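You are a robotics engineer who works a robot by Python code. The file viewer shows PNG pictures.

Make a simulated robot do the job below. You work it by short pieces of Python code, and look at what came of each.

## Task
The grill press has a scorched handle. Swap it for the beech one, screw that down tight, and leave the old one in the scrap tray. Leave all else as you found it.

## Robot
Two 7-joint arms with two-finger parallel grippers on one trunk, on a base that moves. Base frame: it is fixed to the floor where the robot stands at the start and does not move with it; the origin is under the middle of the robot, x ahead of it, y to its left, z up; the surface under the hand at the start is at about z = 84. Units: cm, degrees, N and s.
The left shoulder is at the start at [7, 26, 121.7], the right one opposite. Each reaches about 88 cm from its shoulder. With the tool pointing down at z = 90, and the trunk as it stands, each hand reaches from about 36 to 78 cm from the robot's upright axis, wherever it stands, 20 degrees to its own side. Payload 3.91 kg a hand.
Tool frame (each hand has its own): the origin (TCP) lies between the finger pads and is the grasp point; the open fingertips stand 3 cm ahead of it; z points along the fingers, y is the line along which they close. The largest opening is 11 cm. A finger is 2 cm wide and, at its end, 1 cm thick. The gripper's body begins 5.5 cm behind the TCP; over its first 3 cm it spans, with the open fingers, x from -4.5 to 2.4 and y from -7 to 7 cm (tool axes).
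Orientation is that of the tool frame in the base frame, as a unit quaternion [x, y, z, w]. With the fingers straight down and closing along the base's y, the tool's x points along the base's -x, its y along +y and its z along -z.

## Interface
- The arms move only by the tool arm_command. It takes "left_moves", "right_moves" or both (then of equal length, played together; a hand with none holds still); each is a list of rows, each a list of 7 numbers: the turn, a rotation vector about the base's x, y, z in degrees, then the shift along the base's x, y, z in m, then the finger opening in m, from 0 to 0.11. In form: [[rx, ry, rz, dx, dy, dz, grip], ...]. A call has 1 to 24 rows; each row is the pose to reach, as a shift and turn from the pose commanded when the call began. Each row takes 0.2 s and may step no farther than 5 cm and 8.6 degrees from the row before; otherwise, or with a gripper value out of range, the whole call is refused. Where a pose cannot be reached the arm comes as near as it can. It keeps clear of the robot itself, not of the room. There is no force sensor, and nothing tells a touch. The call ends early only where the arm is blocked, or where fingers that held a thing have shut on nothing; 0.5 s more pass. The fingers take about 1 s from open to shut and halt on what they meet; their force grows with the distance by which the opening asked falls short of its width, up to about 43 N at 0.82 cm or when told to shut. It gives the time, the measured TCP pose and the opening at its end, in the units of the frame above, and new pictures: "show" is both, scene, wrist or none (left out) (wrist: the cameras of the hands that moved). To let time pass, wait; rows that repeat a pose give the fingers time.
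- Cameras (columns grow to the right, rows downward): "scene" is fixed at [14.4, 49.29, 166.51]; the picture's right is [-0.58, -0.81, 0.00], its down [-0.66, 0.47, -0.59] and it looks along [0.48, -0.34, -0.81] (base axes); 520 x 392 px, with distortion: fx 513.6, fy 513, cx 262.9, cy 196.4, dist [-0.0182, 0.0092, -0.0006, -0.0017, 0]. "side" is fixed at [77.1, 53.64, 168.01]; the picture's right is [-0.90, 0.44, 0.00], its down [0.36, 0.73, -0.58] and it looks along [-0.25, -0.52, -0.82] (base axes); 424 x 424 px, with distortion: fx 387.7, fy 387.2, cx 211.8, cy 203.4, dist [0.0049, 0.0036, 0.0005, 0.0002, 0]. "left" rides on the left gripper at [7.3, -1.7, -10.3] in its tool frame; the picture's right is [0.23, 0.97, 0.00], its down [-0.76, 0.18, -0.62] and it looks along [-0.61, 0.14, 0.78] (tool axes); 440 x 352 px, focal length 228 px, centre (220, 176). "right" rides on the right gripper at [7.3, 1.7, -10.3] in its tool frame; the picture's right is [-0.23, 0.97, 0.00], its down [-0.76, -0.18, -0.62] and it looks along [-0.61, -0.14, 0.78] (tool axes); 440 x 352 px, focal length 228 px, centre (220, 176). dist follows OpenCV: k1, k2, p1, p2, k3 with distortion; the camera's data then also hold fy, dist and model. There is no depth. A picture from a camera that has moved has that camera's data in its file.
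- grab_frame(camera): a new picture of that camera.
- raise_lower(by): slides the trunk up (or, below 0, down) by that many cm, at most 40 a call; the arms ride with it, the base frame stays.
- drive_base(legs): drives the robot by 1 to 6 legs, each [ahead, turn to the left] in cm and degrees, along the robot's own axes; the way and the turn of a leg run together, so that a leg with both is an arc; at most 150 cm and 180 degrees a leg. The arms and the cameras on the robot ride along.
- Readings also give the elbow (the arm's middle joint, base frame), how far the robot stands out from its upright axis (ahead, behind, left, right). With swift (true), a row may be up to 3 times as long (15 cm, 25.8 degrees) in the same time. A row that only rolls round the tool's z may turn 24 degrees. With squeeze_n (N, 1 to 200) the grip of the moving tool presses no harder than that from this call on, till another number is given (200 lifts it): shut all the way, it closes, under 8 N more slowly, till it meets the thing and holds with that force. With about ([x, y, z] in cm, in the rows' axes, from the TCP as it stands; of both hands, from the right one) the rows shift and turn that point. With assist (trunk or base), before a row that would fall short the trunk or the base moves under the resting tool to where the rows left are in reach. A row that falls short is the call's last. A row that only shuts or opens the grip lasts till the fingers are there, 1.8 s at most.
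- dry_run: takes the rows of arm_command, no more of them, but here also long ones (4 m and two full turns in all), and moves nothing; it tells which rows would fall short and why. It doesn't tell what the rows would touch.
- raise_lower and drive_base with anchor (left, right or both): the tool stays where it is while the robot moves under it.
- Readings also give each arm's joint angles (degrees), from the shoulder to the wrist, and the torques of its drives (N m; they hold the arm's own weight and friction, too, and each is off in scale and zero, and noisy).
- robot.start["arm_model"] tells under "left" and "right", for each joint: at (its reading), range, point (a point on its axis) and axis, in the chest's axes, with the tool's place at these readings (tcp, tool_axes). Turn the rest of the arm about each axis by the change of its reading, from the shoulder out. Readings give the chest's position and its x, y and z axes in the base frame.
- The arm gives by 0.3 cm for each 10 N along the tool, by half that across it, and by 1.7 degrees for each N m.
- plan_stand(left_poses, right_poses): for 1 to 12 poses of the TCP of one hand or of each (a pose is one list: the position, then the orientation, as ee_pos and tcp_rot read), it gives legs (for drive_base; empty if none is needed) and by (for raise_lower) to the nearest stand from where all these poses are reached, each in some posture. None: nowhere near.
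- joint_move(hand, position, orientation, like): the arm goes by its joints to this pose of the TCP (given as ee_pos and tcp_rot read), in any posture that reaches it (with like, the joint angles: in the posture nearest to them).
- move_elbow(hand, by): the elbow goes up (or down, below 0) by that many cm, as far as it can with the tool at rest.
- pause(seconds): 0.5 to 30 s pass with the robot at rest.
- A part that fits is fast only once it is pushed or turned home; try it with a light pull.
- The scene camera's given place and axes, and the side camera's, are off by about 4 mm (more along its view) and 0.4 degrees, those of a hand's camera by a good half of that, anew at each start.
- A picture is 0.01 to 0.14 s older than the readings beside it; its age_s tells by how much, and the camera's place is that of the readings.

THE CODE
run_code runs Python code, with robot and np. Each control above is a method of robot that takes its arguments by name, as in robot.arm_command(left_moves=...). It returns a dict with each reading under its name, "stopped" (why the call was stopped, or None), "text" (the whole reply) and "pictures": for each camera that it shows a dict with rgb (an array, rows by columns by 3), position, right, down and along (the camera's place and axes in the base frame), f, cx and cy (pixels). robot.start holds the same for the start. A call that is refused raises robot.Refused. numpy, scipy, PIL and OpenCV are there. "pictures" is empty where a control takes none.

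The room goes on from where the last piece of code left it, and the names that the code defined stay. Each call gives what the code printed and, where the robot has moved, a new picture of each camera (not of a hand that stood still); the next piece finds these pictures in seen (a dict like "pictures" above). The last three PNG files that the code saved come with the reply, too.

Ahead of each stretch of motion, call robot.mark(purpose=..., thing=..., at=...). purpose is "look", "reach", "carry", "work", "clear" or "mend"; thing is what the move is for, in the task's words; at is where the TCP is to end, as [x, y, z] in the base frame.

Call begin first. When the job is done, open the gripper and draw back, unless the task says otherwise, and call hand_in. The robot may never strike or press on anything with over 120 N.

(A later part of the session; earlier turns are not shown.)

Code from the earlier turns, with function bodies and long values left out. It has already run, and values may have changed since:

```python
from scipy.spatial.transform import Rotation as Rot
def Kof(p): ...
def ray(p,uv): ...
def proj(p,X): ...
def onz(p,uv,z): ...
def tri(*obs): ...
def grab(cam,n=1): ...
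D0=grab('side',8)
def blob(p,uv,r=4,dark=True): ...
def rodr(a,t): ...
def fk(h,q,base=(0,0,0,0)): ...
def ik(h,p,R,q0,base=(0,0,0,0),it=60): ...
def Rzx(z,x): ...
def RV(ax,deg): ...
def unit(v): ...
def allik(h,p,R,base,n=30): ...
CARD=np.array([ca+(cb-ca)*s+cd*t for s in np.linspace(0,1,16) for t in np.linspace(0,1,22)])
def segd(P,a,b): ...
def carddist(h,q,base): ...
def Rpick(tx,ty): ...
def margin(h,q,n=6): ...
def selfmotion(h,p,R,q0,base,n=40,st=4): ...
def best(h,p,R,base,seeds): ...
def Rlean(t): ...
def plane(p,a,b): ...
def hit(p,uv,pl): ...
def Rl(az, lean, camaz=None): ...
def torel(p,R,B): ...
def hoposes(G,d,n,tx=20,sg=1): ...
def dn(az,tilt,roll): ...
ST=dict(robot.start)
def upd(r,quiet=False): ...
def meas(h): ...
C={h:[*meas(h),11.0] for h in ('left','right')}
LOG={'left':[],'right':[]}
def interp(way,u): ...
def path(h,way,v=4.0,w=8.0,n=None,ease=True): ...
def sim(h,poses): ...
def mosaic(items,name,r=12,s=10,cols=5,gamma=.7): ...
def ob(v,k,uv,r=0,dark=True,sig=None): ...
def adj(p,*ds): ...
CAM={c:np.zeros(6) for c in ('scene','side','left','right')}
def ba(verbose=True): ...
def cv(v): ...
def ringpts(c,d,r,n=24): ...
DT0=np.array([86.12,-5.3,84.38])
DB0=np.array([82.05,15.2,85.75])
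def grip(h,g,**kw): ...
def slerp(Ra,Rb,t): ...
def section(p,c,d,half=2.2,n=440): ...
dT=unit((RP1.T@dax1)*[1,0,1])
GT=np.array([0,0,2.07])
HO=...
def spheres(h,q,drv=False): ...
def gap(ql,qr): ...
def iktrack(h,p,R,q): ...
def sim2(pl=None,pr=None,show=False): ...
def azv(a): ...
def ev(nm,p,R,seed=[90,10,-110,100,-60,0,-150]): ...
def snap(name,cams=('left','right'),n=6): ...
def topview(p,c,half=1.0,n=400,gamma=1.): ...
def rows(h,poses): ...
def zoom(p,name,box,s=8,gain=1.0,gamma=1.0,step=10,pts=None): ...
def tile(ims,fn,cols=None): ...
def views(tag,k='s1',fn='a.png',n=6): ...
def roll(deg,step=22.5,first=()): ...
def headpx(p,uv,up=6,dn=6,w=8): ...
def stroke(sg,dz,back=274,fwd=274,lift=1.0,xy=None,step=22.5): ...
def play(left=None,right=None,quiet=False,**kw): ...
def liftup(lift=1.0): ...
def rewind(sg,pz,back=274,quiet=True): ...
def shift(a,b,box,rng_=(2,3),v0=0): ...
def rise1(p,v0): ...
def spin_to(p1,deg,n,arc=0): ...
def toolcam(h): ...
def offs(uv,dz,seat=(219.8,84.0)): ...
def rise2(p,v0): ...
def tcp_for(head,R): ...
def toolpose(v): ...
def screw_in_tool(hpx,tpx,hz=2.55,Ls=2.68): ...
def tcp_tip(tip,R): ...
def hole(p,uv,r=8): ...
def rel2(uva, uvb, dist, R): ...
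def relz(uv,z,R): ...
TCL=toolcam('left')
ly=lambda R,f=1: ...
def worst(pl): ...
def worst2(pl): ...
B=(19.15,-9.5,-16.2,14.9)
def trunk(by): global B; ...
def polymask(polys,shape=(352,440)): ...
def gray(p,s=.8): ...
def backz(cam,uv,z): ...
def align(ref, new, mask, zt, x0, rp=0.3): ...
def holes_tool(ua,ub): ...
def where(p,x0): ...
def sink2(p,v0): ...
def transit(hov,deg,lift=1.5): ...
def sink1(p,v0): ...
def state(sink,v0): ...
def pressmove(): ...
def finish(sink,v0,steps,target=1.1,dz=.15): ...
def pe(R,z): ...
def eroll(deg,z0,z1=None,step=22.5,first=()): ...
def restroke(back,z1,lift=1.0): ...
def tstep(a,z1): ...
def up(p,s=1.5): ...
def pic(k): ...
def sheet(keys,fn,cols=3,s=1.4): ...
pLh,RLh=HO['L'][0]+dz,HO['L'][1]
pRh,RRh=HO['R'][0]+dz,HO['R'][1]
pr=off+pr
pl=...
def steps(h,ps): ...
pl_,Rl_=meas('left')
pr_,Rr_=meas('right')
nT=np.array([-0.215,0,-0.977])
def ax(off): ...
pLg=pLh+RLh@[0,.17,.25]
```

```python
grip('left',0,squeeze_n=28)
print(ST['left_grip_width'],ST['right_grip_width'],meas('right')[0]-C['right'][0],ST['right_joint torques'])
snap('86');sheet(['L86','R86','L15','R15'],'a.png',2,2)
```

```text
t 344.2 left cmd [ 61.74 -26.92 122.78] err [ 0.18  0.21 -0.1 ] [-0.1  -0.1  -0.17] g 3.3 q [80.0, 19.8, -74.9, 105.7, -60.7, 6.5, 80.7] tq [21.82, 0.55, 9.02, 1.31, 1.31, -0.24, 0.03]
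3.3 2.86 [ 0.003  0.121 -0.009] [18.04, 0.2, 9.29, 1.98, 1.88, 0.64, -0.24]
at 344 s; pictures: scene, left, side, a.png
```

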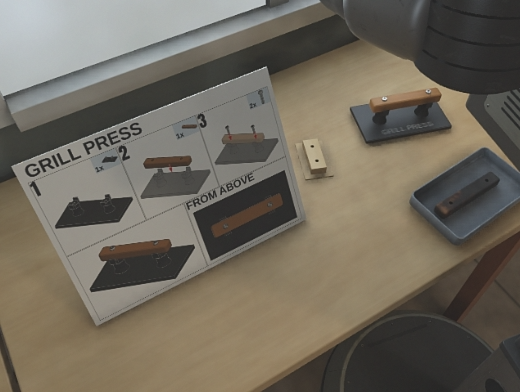

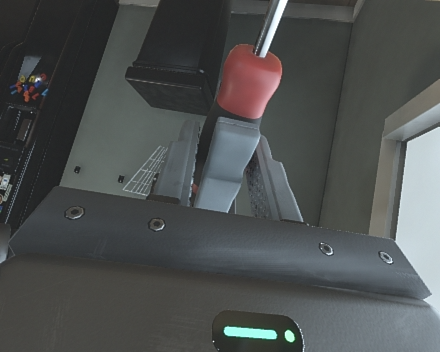

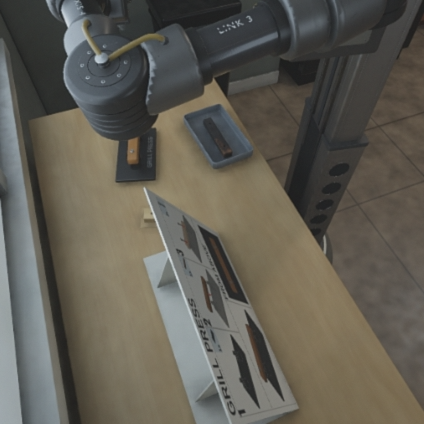

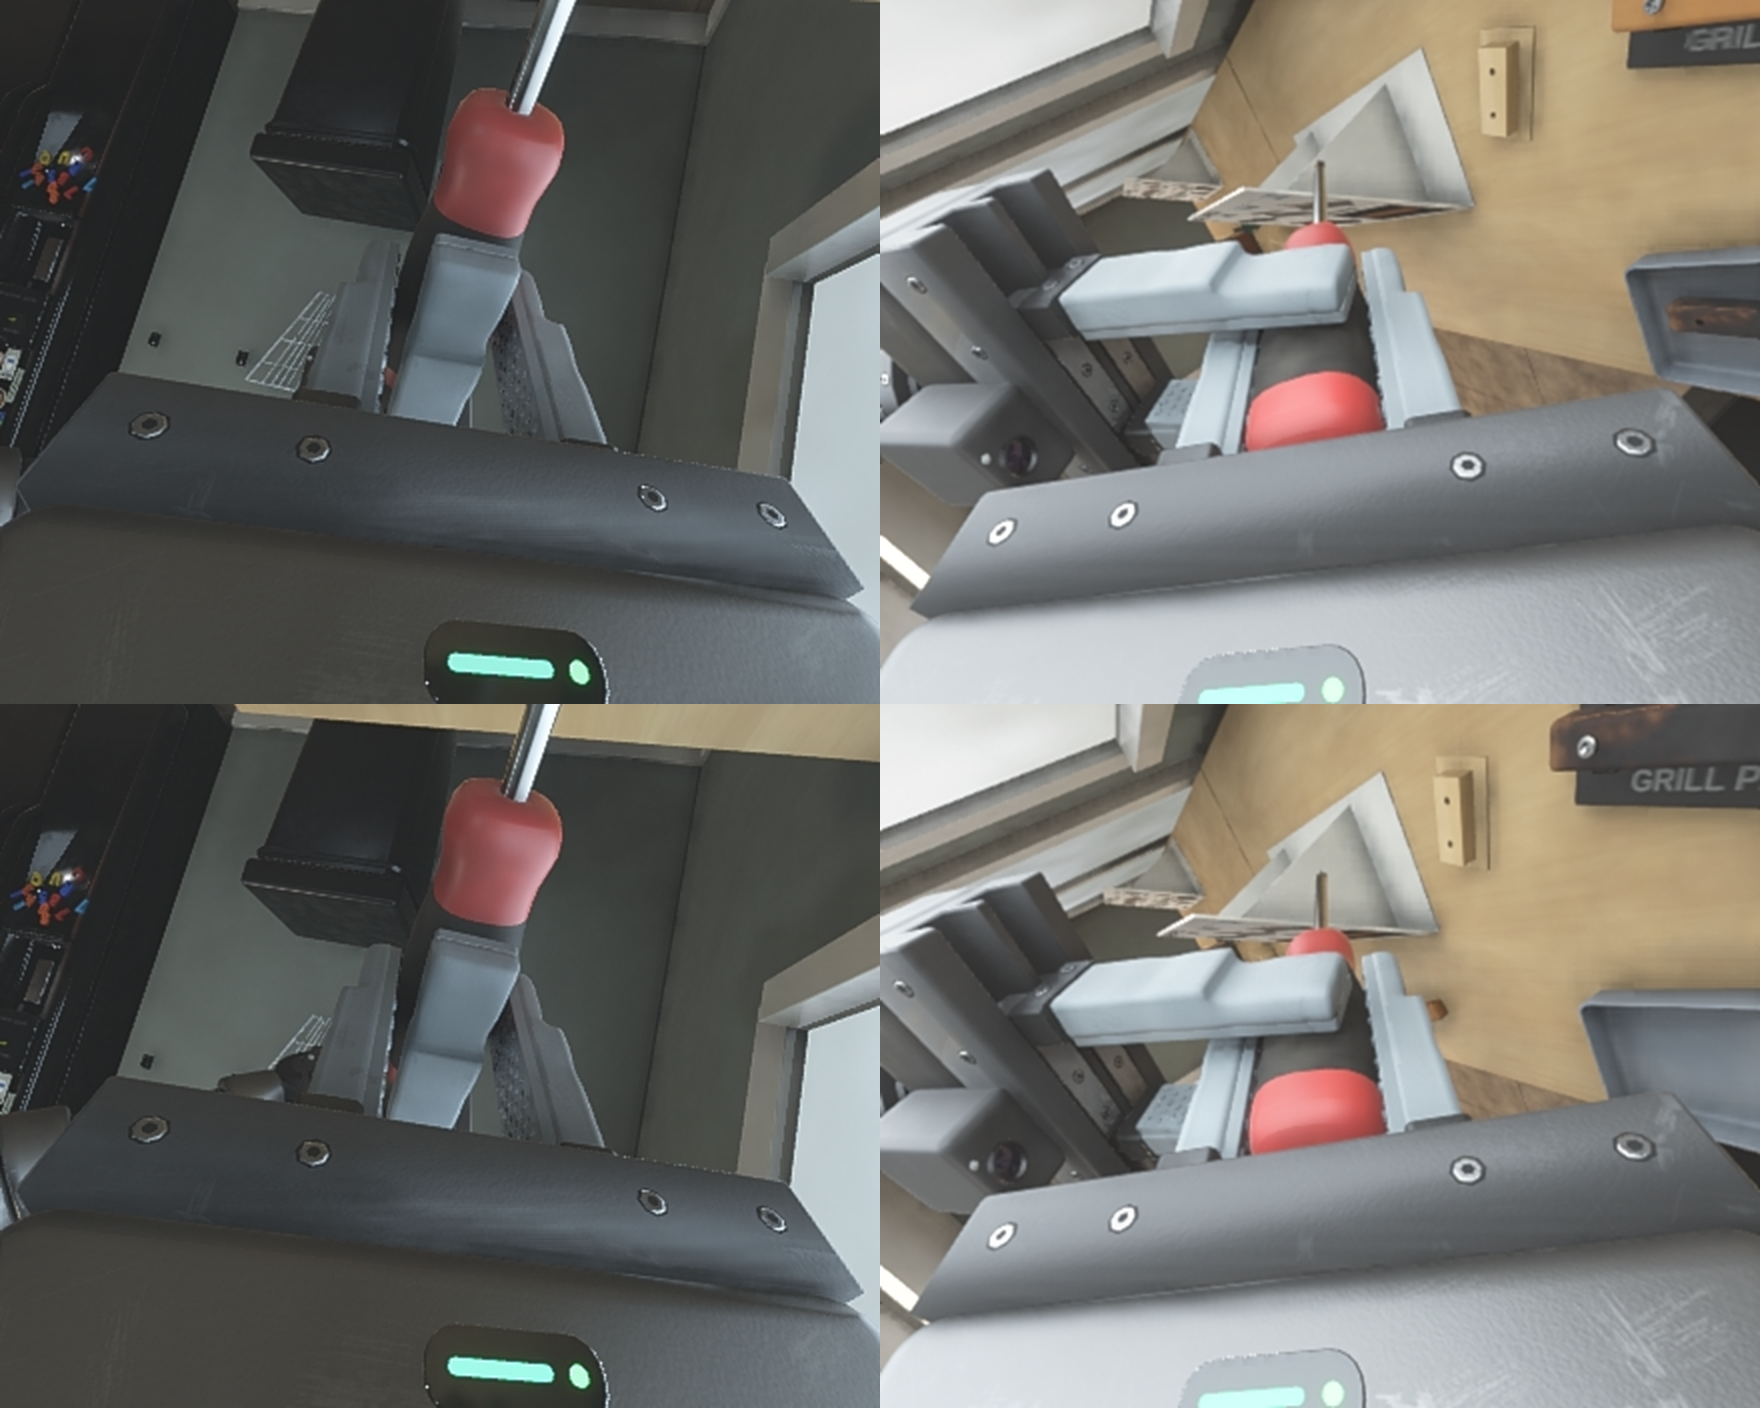

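```python
robot.mark(purpose='clear',thing='screwdriver',at=list(pRh-10*RRh[:,2]))
grip('right',4.4)
print(ST['left_grip_width'],ST['right_grip_width'])
snap('87');snap('88');sheet(['L87','R87','L88','R88'],'a.png',2,2)
print(shift(pic('L87'),pic('L88'),(222,30,285,100),(6,6)),shift(pic('R87'),pic('R88'),(195,175,240,205),(6,6)))
```

```text
t 344.8 right cmd [ 61.4  -27.36 121.2 ] err [ 0.05  0.22 -0.07] [0.37 0.35 0.26] g 4.38 q [82.7, 43.5, -95.3, 121.0, -26.7, 2.7, -7.7] tq [19.78, 1.05, 9.54, 0.37, 1.61, 0.16, -0.26]
3.3 4.38
[0. 0.] [0. 0.]
at 345 s; pictures: scene, right, side, a.png
```

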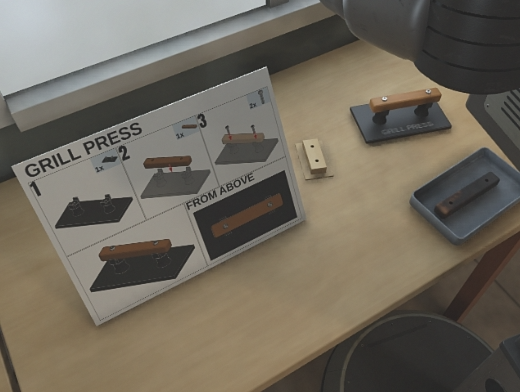

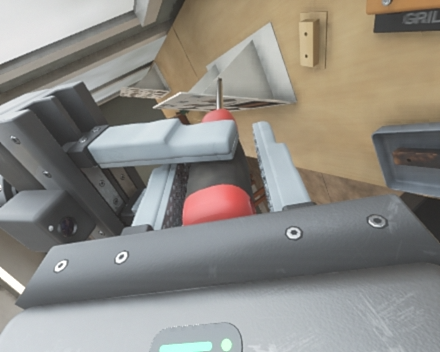

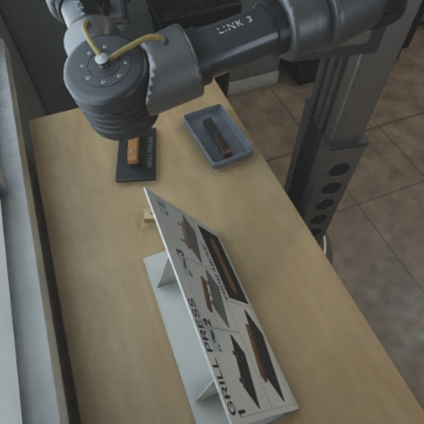

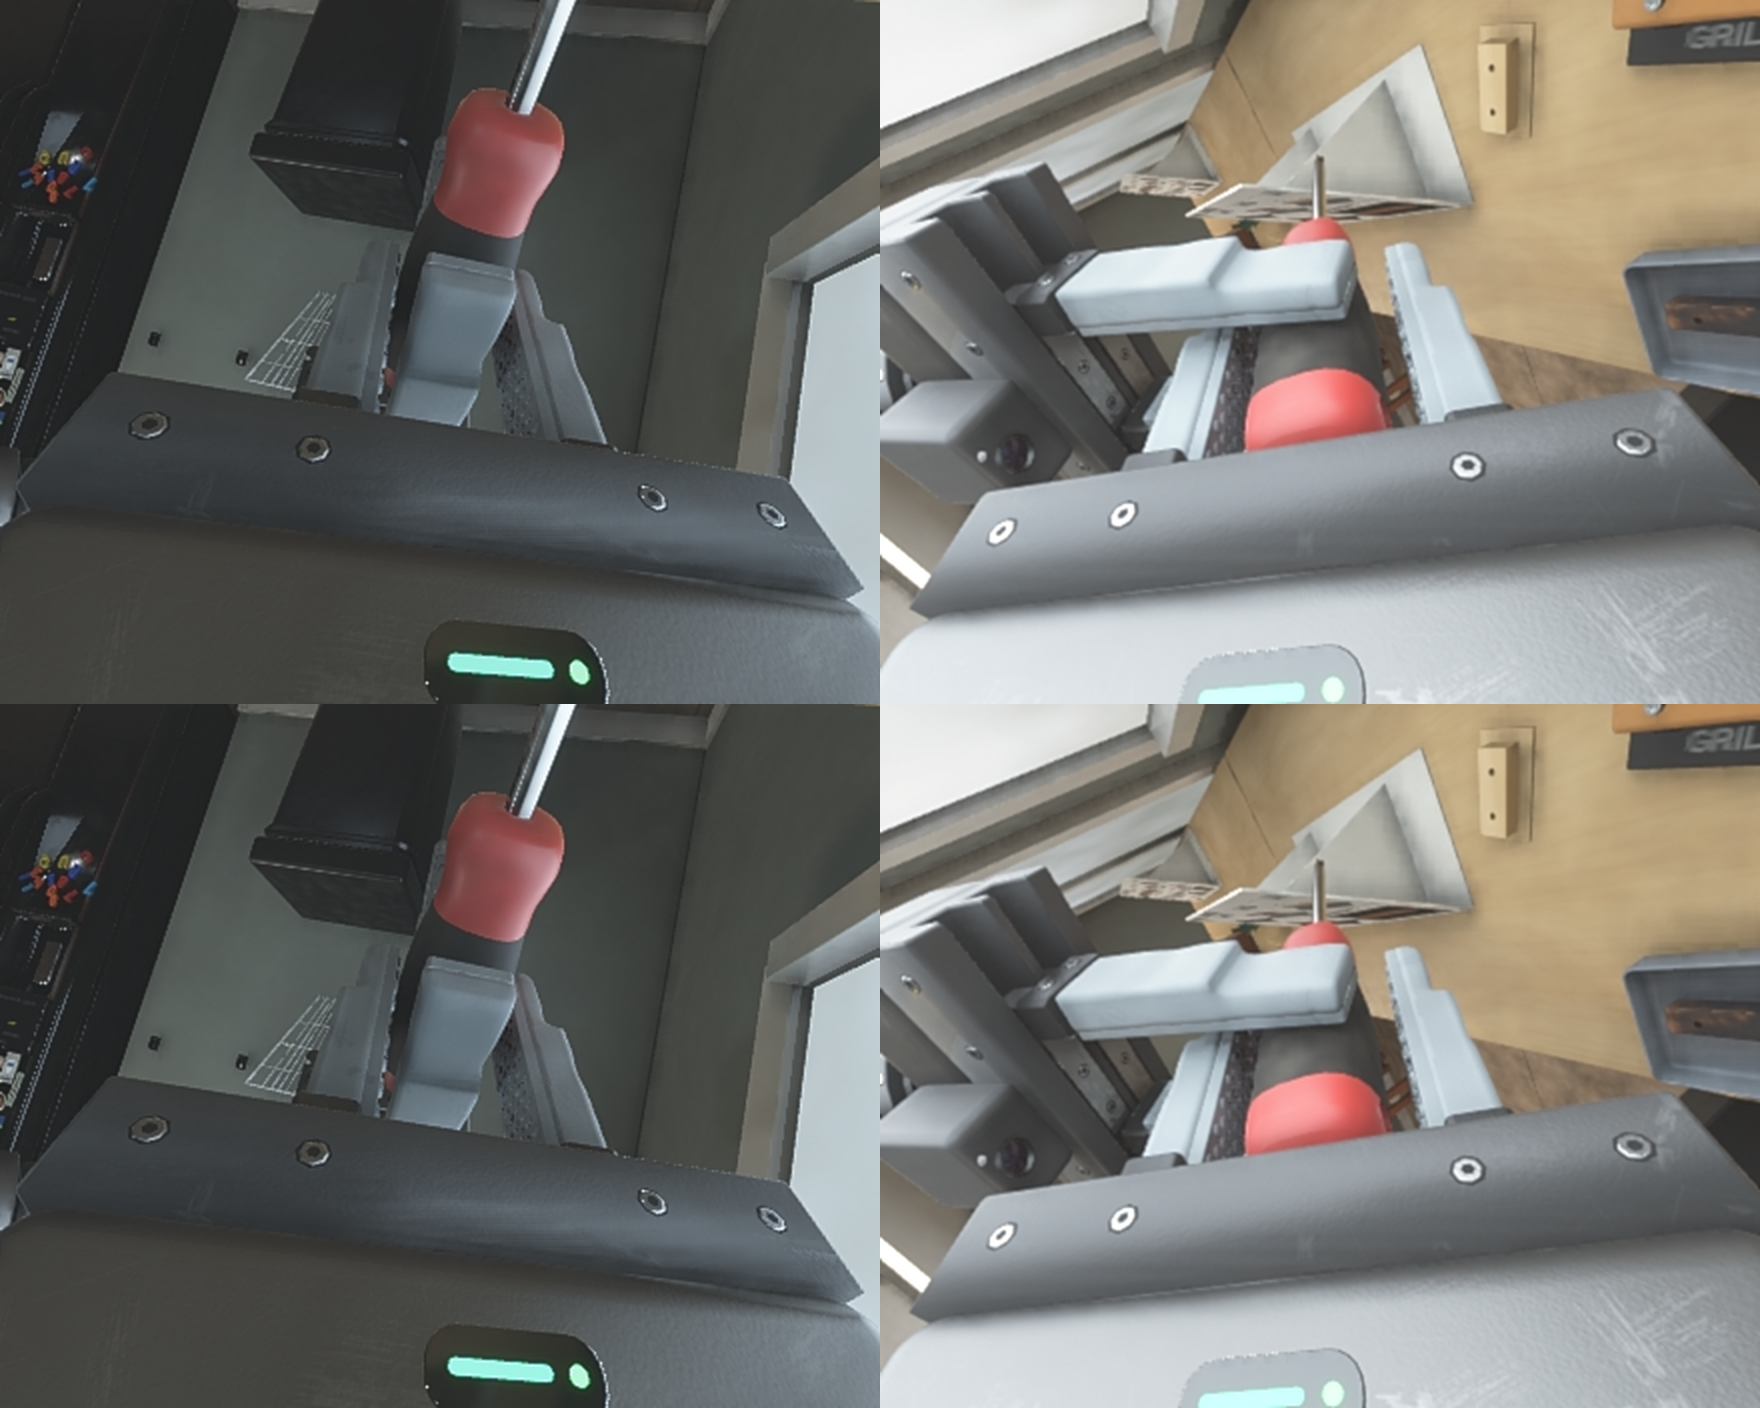

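```python
d_=RRh[:,2]
pr=path('right',[(pRh-10*d_,None,4.6,1.8),(pRh-13*d_+[-2,-5,0],None,6,3)])
sim2(None,pr,True);print(ST['right_elbow'],pr[-1][0])
t=robot.dry_run(right_moves=rows('right',pr))['text'];assert 'every row' in t
robot.mark(purpose='clear',thing='screwdriver',at=list(pr[-1][0]))
play(right=pr);print(ST['left_grip_width'],ST['right_elbow'])
snap('89');sheet(['L89','R89','L12','R12'],'a.png',2,2)
print(shift(pic('L87'),pic('L89'),(222,30,285,100),(6,6)))
```

```text
10 rows; err 0.02 marginL 23 marginR 19 card 25.5 gap -3.7 [ 80.  20. -75. 106. -61.   6.  81.] [ 56.  61. -39. 123. -63.  24. -15.]
[-3.3 -3.7 -2.2 -3.  -1.7 -1.9 -1.7 -1.  -0.1  0.8]
every row is in reach
[39.95, -67.37, 137.87] [ 55.626 -42.72  128.088]
t 347.5 right cmd [ 55.63 -42.72 128.09] err [-0.01  0.02  0.11] [ 0.36  0.11 -0.27] g 6.09 q [92.1, 68.7, -92.2, 123.1, -35.0, 26.9, -12.2] tq [15.21, -0.54, 9.07, -0.55, 1.41, 0.11, -0.23]
3.3 [24.99, -73.74, 142.8]
[-0.1  0. ]
at 348 s; pictures: scene, right, side, a.png
```

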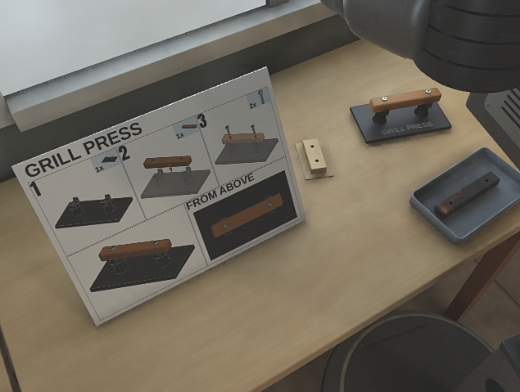

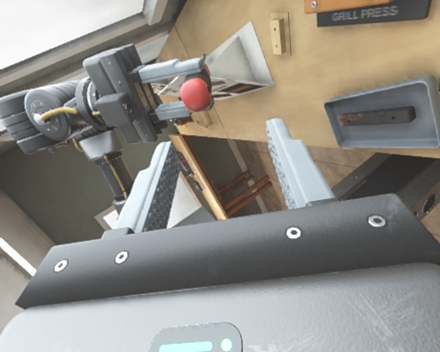

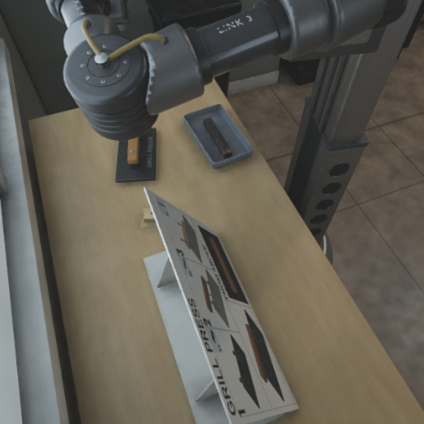

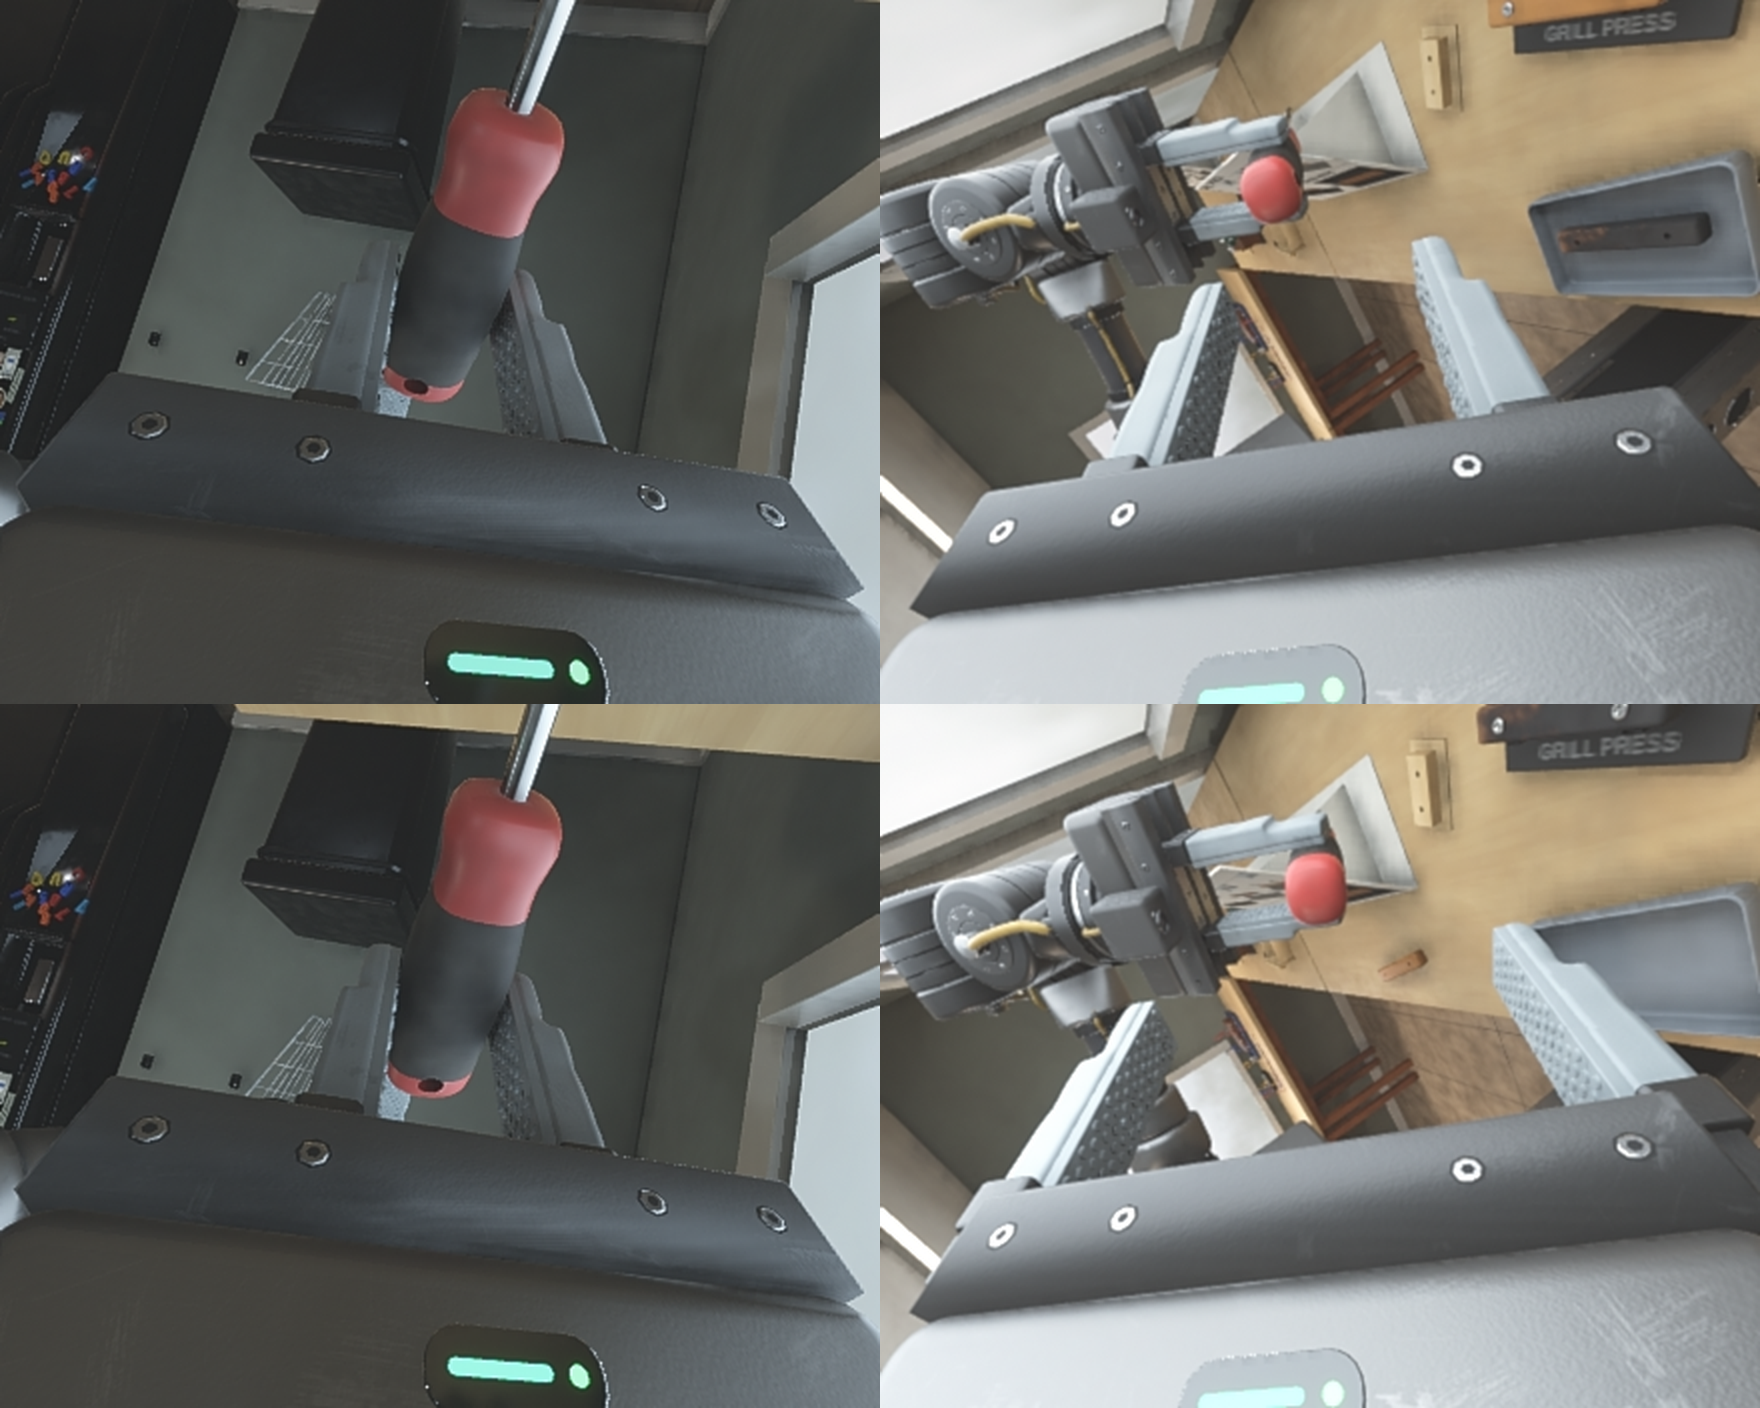

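```python
dn_=grab('side',8);DN=dn_
sc=adj(D0,CAM['side'])
print(DT0,DB0)
d0=(DT0-DB0)*[1,1,0];d0/=np.linalg.norm(d0);belly0=DT0-16.4*(DT0-DB0)/np.linalg.norm(DT0-DB0);print(d0,belly0)
tile([zoom(D0,None,(40,170,200,340),5,gamma=.7,pts=[proj(sc,x) for x in (DT0,DB0,belly0)]),zoom(dn_,None,(40,170,200,340),5,gamma=.7,pts=[proj(sc,x) for x in (DT0,DB0,belly0)])],'a.png')
dtip=d0;Rput=Rpick(16.5,0)
Bs=B
for tz in (20.4,17,14.9,13,11):
    B=Bs[:3]+(tz,)
    for sh in (0,1.5):
        P=belly0+d0*sh-1.82*Rput[:,2];P[2]=87.3
        q,e=iktrack('left',P,Rput,np.array([77,15,-126,51,-65,7,-110.]))
        c=[k for k in selfmotion('left',P,Rput,q,B,10,5) if k[4]>-78] or [q]
        print(tz,sh,P.round(1),round(e,2),q.round(),'card %.1f worst %.1f'%(carddist('left',q,B),min(carddist('left',k,B) for k in c)))
B=Bs
print('first pick',carddist('left',np.array(LOG['left'][1][5]),Bs[:3]+(14.9,)))
```

```text
[86.12 -5.3  84.38] [82.05 15.2  85.75]
[ 0.195 -0.981 -0.   ] [82.933 10.752 85.453]
20.4 0 [83.  10.2 87.3] 0.0 [  69.   16. -124.   40.  -62.    6. -119.] card 8.9 worst 7.3
20.4 1.5 [83.3  8.8 87.3] 0.0 [  69.   13. -125.   36.  -63.    8. -120.] card 9.0 worst 7.6
17 0 [83.  10.2 87.3] 0.01 [  74.   19. -125.   51.  -64.    5. -114.] card 9.4 worst 7.1
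17 1.5 [83.3  8.8 87.3] 0.0 [  74.   17. -125.   48.  -65.    6. -115.] card 9.4 worst 7.3
14.9 0 [83.  10.2 87.3] 0.01 [  78.   21. -127.   56.  -65.    5. -111.] card 9.6 worst 7.6
14.9 1.5 [83.3  8.8 87.3] 0.0 [  78.   19. -127.   54.  -65.    7. -111.] card 9.7 worst 7.8
13 0 [83.  10.2 87.3] 0.01 [  81.   22. -128.   61.  -65.    6. -109.] card 9.7 worst 8.0
13 1.5 [83.3  8.8 87.3] 0.0 [  81.   20. -128.   58.  -65.    7. -109.] card 9.9 worst 8.1
11 0 [83.  10.2 87.3] 0.0 [  83.   23. -127.   64.  -67.    6. -108.] card 9.7 worst 8.4
11 1.5 [83.3  8.8 87.3] 0.01 [  83.   21. -128.   62.  -67.    7. -108.] card 9.8 worst 8.5
first pick 10.072050416323258
at 348 s; pictures: a.png
```

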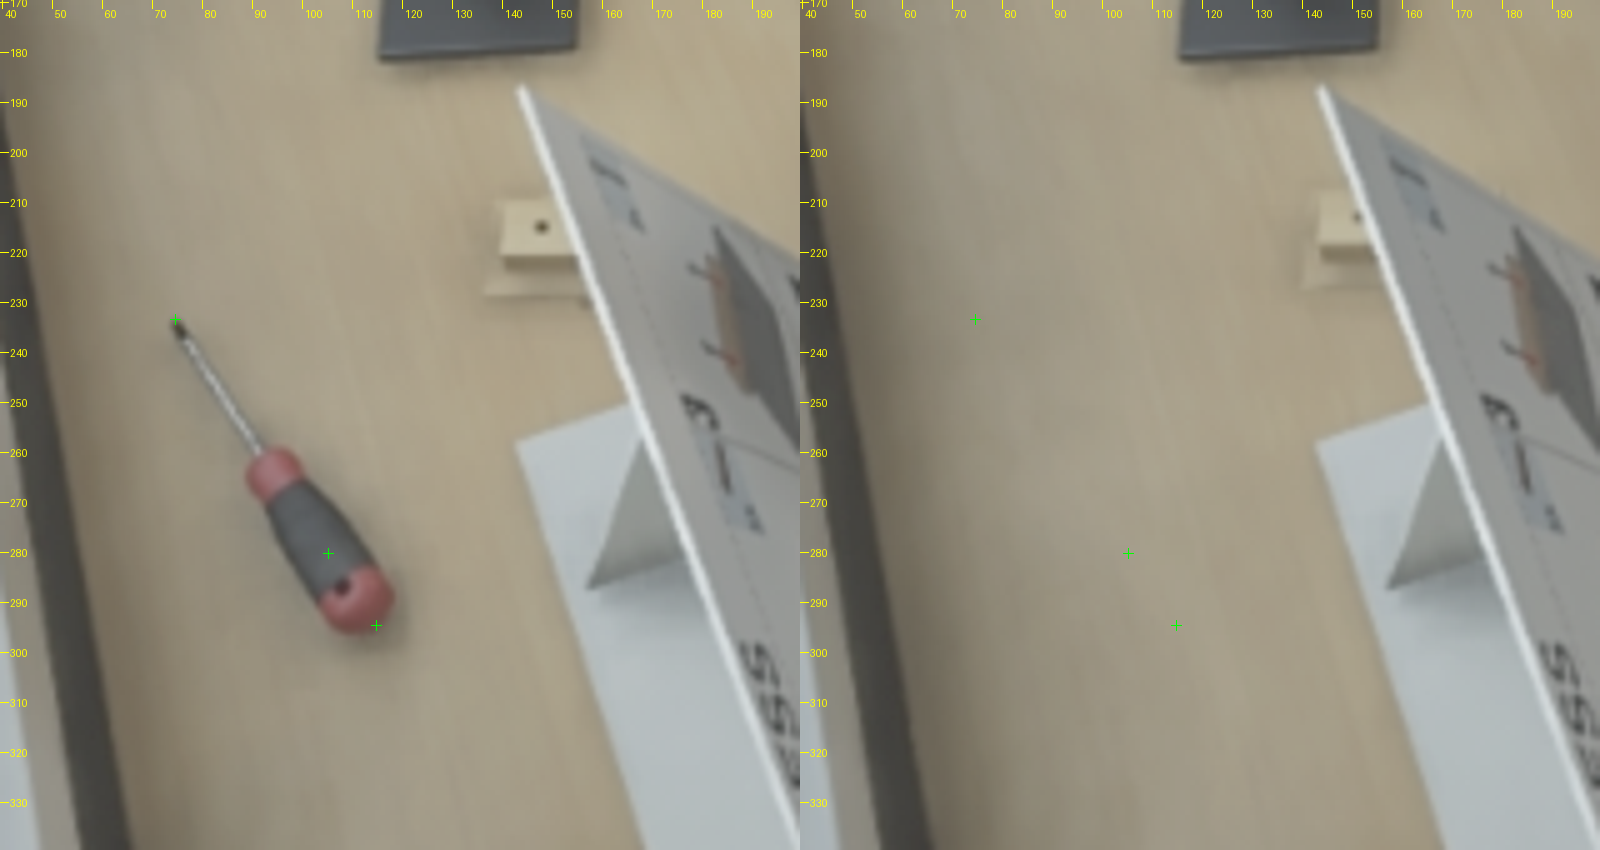

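```python
Pput=np.array([83.0,9.3,87.3])
robot.mark(purpose='carry',thing='screwdriver',at=list(Pput))
trunk(-6)
R0_=C['left'][1]
pl=path('left',[([67,-16,109],slerp(R0_,Rput,.55),None),([76,-6,99],slerp(R0_,Rput,.95),None,2.5),([82,3,93],Rput,None,2.5),(Pput+[0,-.6,2.8],Rput,None,2),(Pput+[0,0,1.1],Rput,None,1)],v=3,w=7.5)
sim2(pl,None,True);print(worst2(pl[::-3][::-1]));print(steps('left',pl))
GT2=np.array([0,0,1.82])
tips=np.array([p+R@(GT2+16.3*dT) for p,R,g in pl]);print(tips.round(1)[::-3][::-1]);print('tip-card',min(np.linalg.norm(CARD-t,axis=1).min() for t in tips))
body=[np.array([x,y,z]) for x in(-4.5,2.4) for y in(-7,7) for z in(-5.5,-8.5)]+[np.array([9.5,-1.7,-10.3])]
print('body xmax',max((p+R@b)[0] for p,R,g in pl for b in body),'body-card',min(np.linalg.norm(CARD-(p+R@b),axis=1).min() for p,R,g in pl for b in body));print(CARD.min(0),CARD.max(0),len(CARD))
```

```text
t 348.8 stopped: None
  left [61.95, -26.61, 116.73] [0.763, 0.523, -0.334, 0.182] g 3.3 q [80.3, 19.8, -75.0, 105.7, -60.6, 6.7, 80.8] el [70.59, 13.5, 130.84]
  right [55.61, -42.66, 122.22] [0.852, -0.192, 0.063, -0.483] g 6.09 q [93.3, 68.7, -93.3, 123.3, -34.7, 27.0, -11.7] el [24.89, -73.87, 136.89]
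  chest [19.0, -9.4, 136.05]
left [ 0.21  0.31 -0.05] [-0.1  -0.1  -0.17]
right [-0.02  0.06  0.13] [ 0.36  0.11 -0.27]
30 rows; err 0.02 marginL 15 marginR 21 card 10.3 gap 0.9 [  80.   21. -127.   59.  -66.    6. -109.] [ 93.  69. -93. 123. -35.  27. -12.]
[ 0.9  1.8  2.9  4.1  5.4  6.7  8.   9.4 10.7 11.  11.2 11.7 12.6 13.6
 14.8 16.1 17.5 19.1 20.  20.9 22.5 24.1 25.8 27.6 29.3 30.8 32.5 33.6
 34.  34.1]
every row is in reach
[[16.6 20.5 24.1 24.8 22.2 20.3 17.5 13.4 10.5  8.8]
 [16.6 21.  25.6 27.9 28.3 26.  22.6 19.  16.  13.8]]
(np.float64(2.48), np.float64(7.44))
[[ 71.3 -14.8 105.4]
 [ 76.5 -15.9 104. ]
 [ 79.9 -18.1 103.1]
 [ 81.4 -20.5 102.1]
 [ 82.4 -21.7  99.8]
 [ 81.7 -21.6  97.2]
 [ 82.2 -18.3  94. ]
 [ 84.7 -13.2  90.6]
 [ 85.9  -7.9  87.8]
 [ 86.1  -6.1  85.5]]
tip-card 24.337555708593957
body xmax 90.78422724964955 body-card 10.835451769851456
[54.1  9.3 84.3] [ 72.3  52.5 111. ] 352
at 349 s; pictures: scene, right, left, side
```

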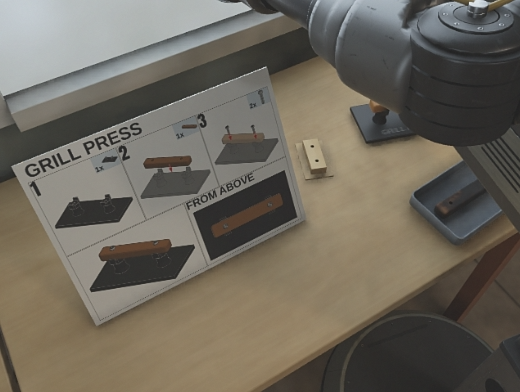

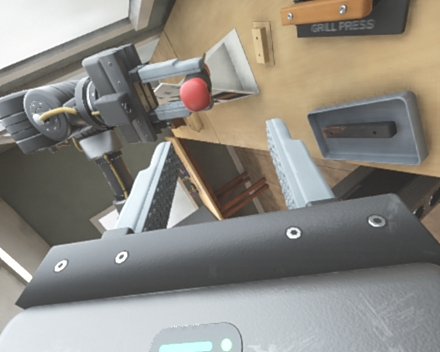

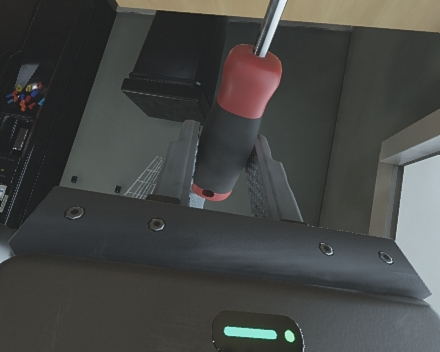

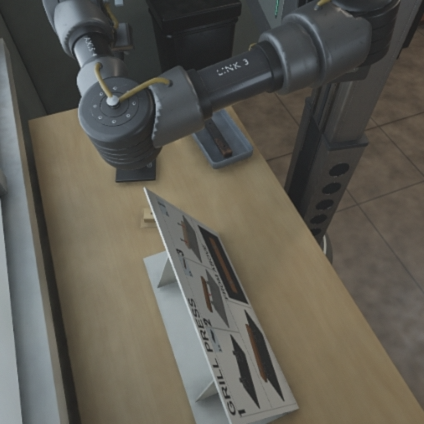

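```python
play(left=pl[:24]);cd=carddist('left',np.array(ST['left_joint angles']),B);print('card',cd,ST['left_elbow'])
qn,e=ik('left',pl[-1][0],pl[-1][1],np.array(ST['left_joint angles']),B);cd2=carddist('left',qn,B);print('card next',cd2)
if cd2>8.8 and ST['left_grip_width']>3:
    play(left=pl[24:]);print('card',carddist('left',np.array(ST['left_joint angles']),B))
snap('90');sheet(['L90','R90','L89','L8'],'a.png',2,2)
print(shift(pic('L87'),pic('L90'),(222,50,275,120),(6,6)))
```

```text
t 354.2 left cmd [81.5   2.25 93.5 ] err [ 0.11  0.17 -0.14] [ 0.07 -0.29 -0.04] g 3.3 q [87.2, 14.2, -130.0, 65.7, -67.9, 11.0, -98.4] tq [25.67, 0.77, 4.95, -0.04, -0.7, -0.13, 0.16]
card 14.507764604752392 [70.62, 10.0, 132.61]
card next 10.649497479284976
t 355.9 left cmd [83.   9.3 88.4] err [0.18 0.37 0.  ] [ 0.25 -0.05 -0.01] g 3.3 q [79.7, 20.5, -126.6, 57.5, -66.1, 6.0, -110.5] tq [24.49, 0.99, 4.39, -0.7, -0.64, 0.01, 0.12]
card 10.356665835106499
[-2.5 -0.1]
at 356 s; pictures: scene, left, side, a.png
```

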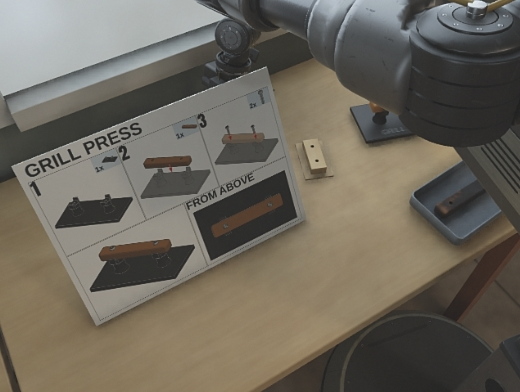

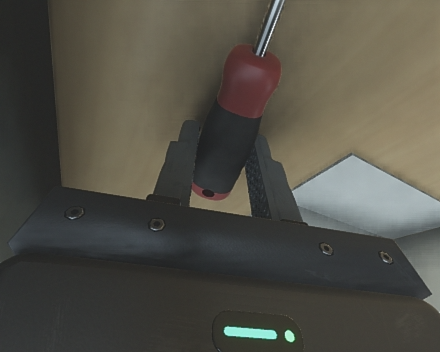

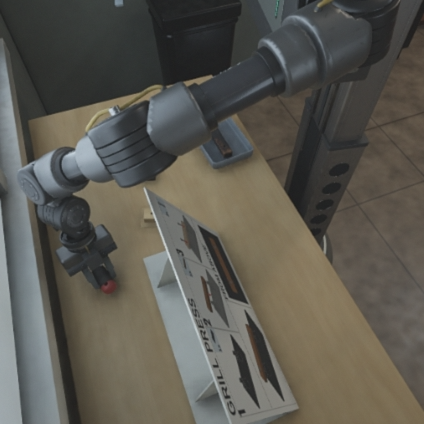

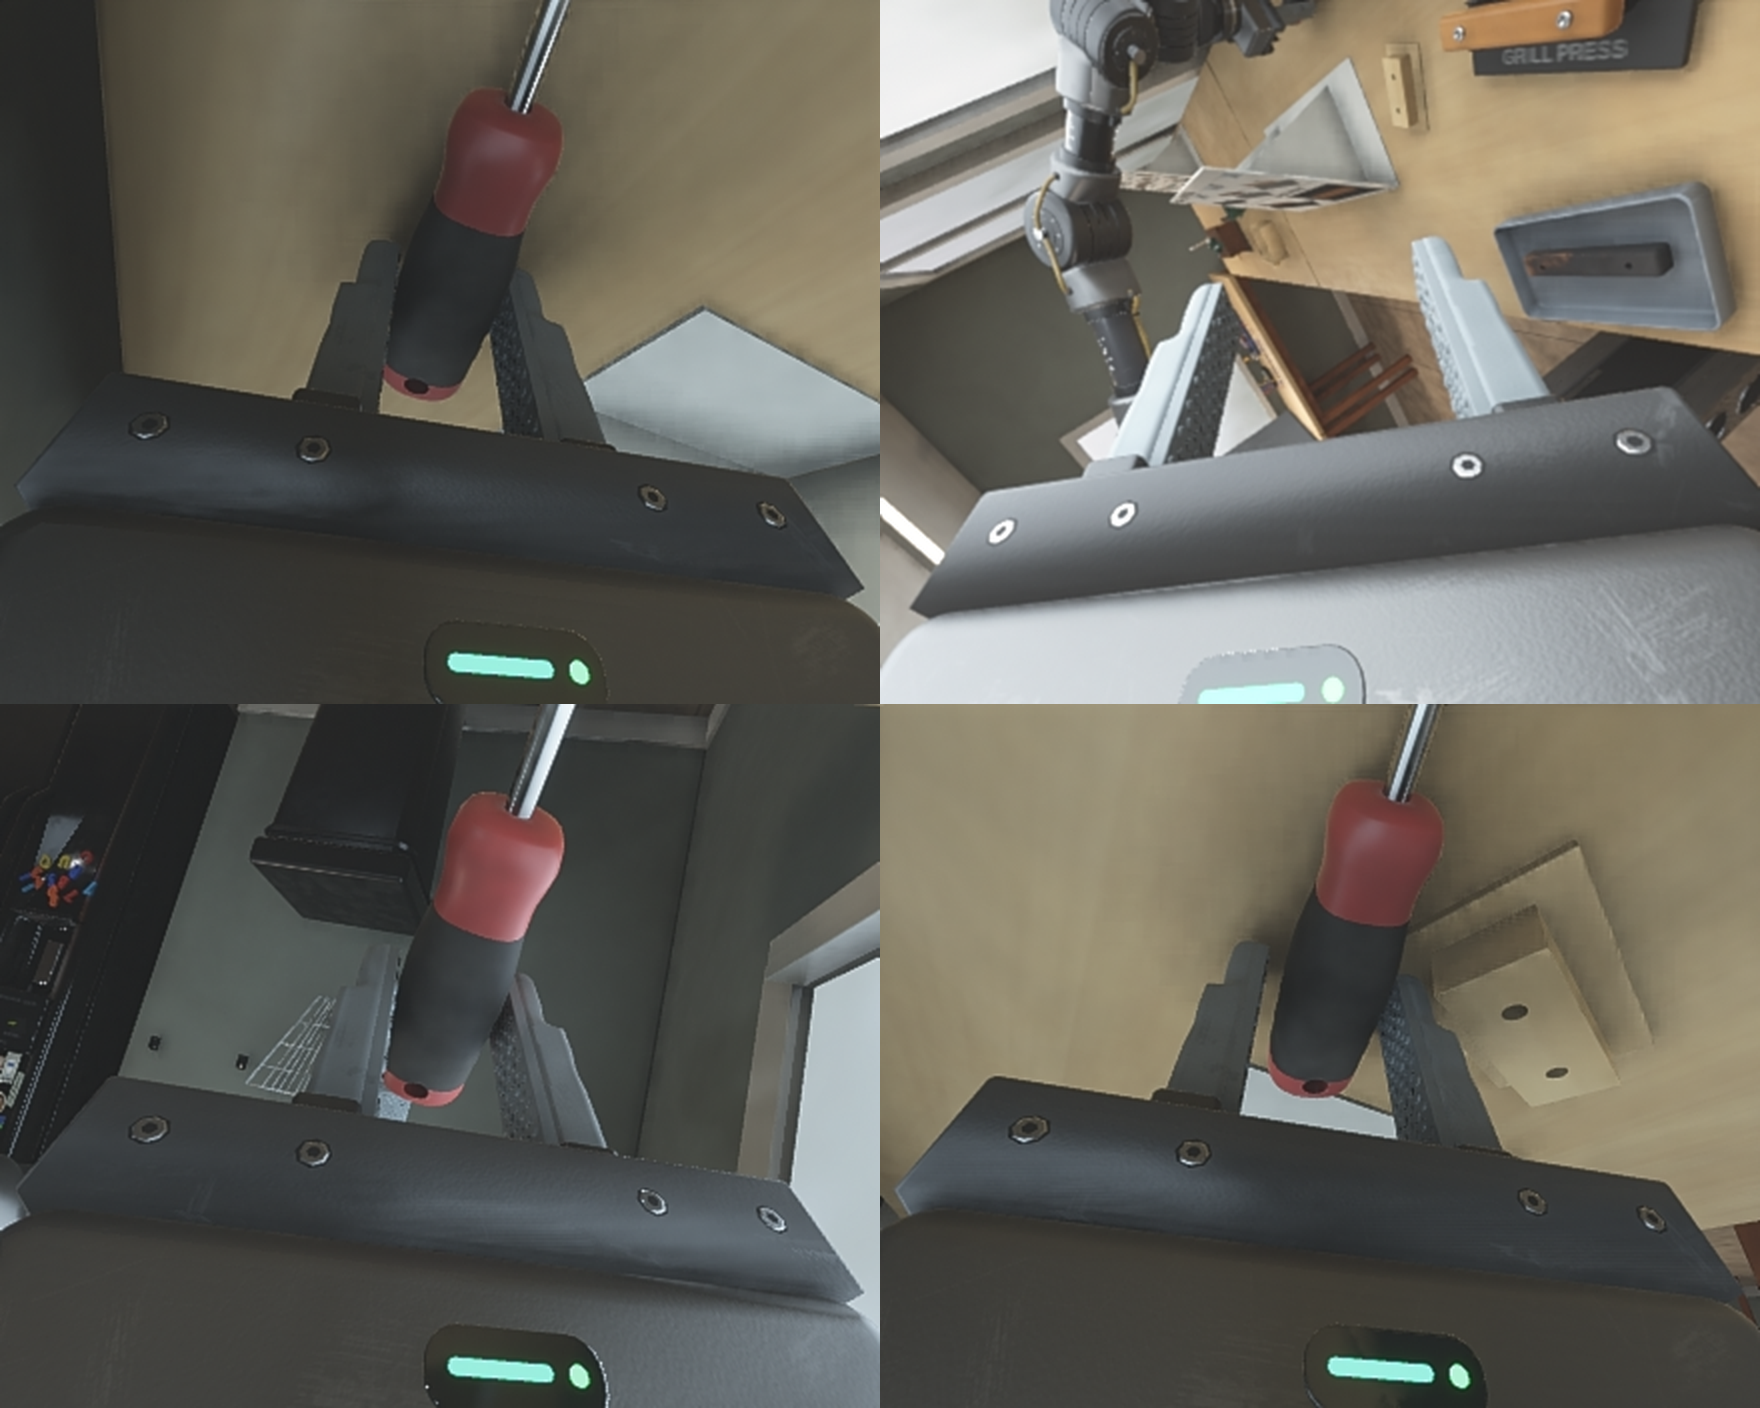

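```python
play(left=[(np.r_[Pput[:2],z],Rput,0) for z in (87.9,87.55,87.35,87.2)])
snap('91',('left',));sheet(['L90','L91'],'a.png',2,2)
print([ (L[1].round(2),(L[3]-L[1]).round(2),L[6]) for L in LOG['left'][1:6]])
```

```text
t 357.1 left cmd [83.   9.3 87.2] err [0.16 0.3  0.01] [ 0.   -0.01  0.17] g 3.3 q [78.4, 19.8, -126.9, 55.5, -65.0, 6.4, -111.1] tq [22.56, 0.85, 4.44, -0.45, -0.5, -0.01, 0.05]
[(array([83.98,  5.74, 87.37]), array([-0.29,  0.04, -0.01]), [24.66, 1.59, 4.58, -0.7, -0.59, -0.18, 0.1]), (array([83.98,  5.74, 87.37]), array([-0.33,  0.04, -0.  ]), [24.19, 0.43, 4.32, -0.97, -0.47, -0.07, 0.1]), (array([72.15, -0.58, 91.8 ]), array([ 0.  ,  0.05, -0.06]), [23.35, 1.29, 5.62, 0.66, -0.74, 0.18, 0.01]), (array([71.7 ,  0.67, 87.49]), array([0.03, 0.03, 0.08]), [20.75, 0.26, 5.41, 0.74, -0.48, 0.1, 0.07]), (array([71.7 ,  0.67, 87.49]), array([ 0.03, -0.01,  0.06]), [20.51, 1.35, 5.21, 1.63, -0.55, 0.14, 0.02])]
at 357 s; pictures: scene, left, side, a.png
```

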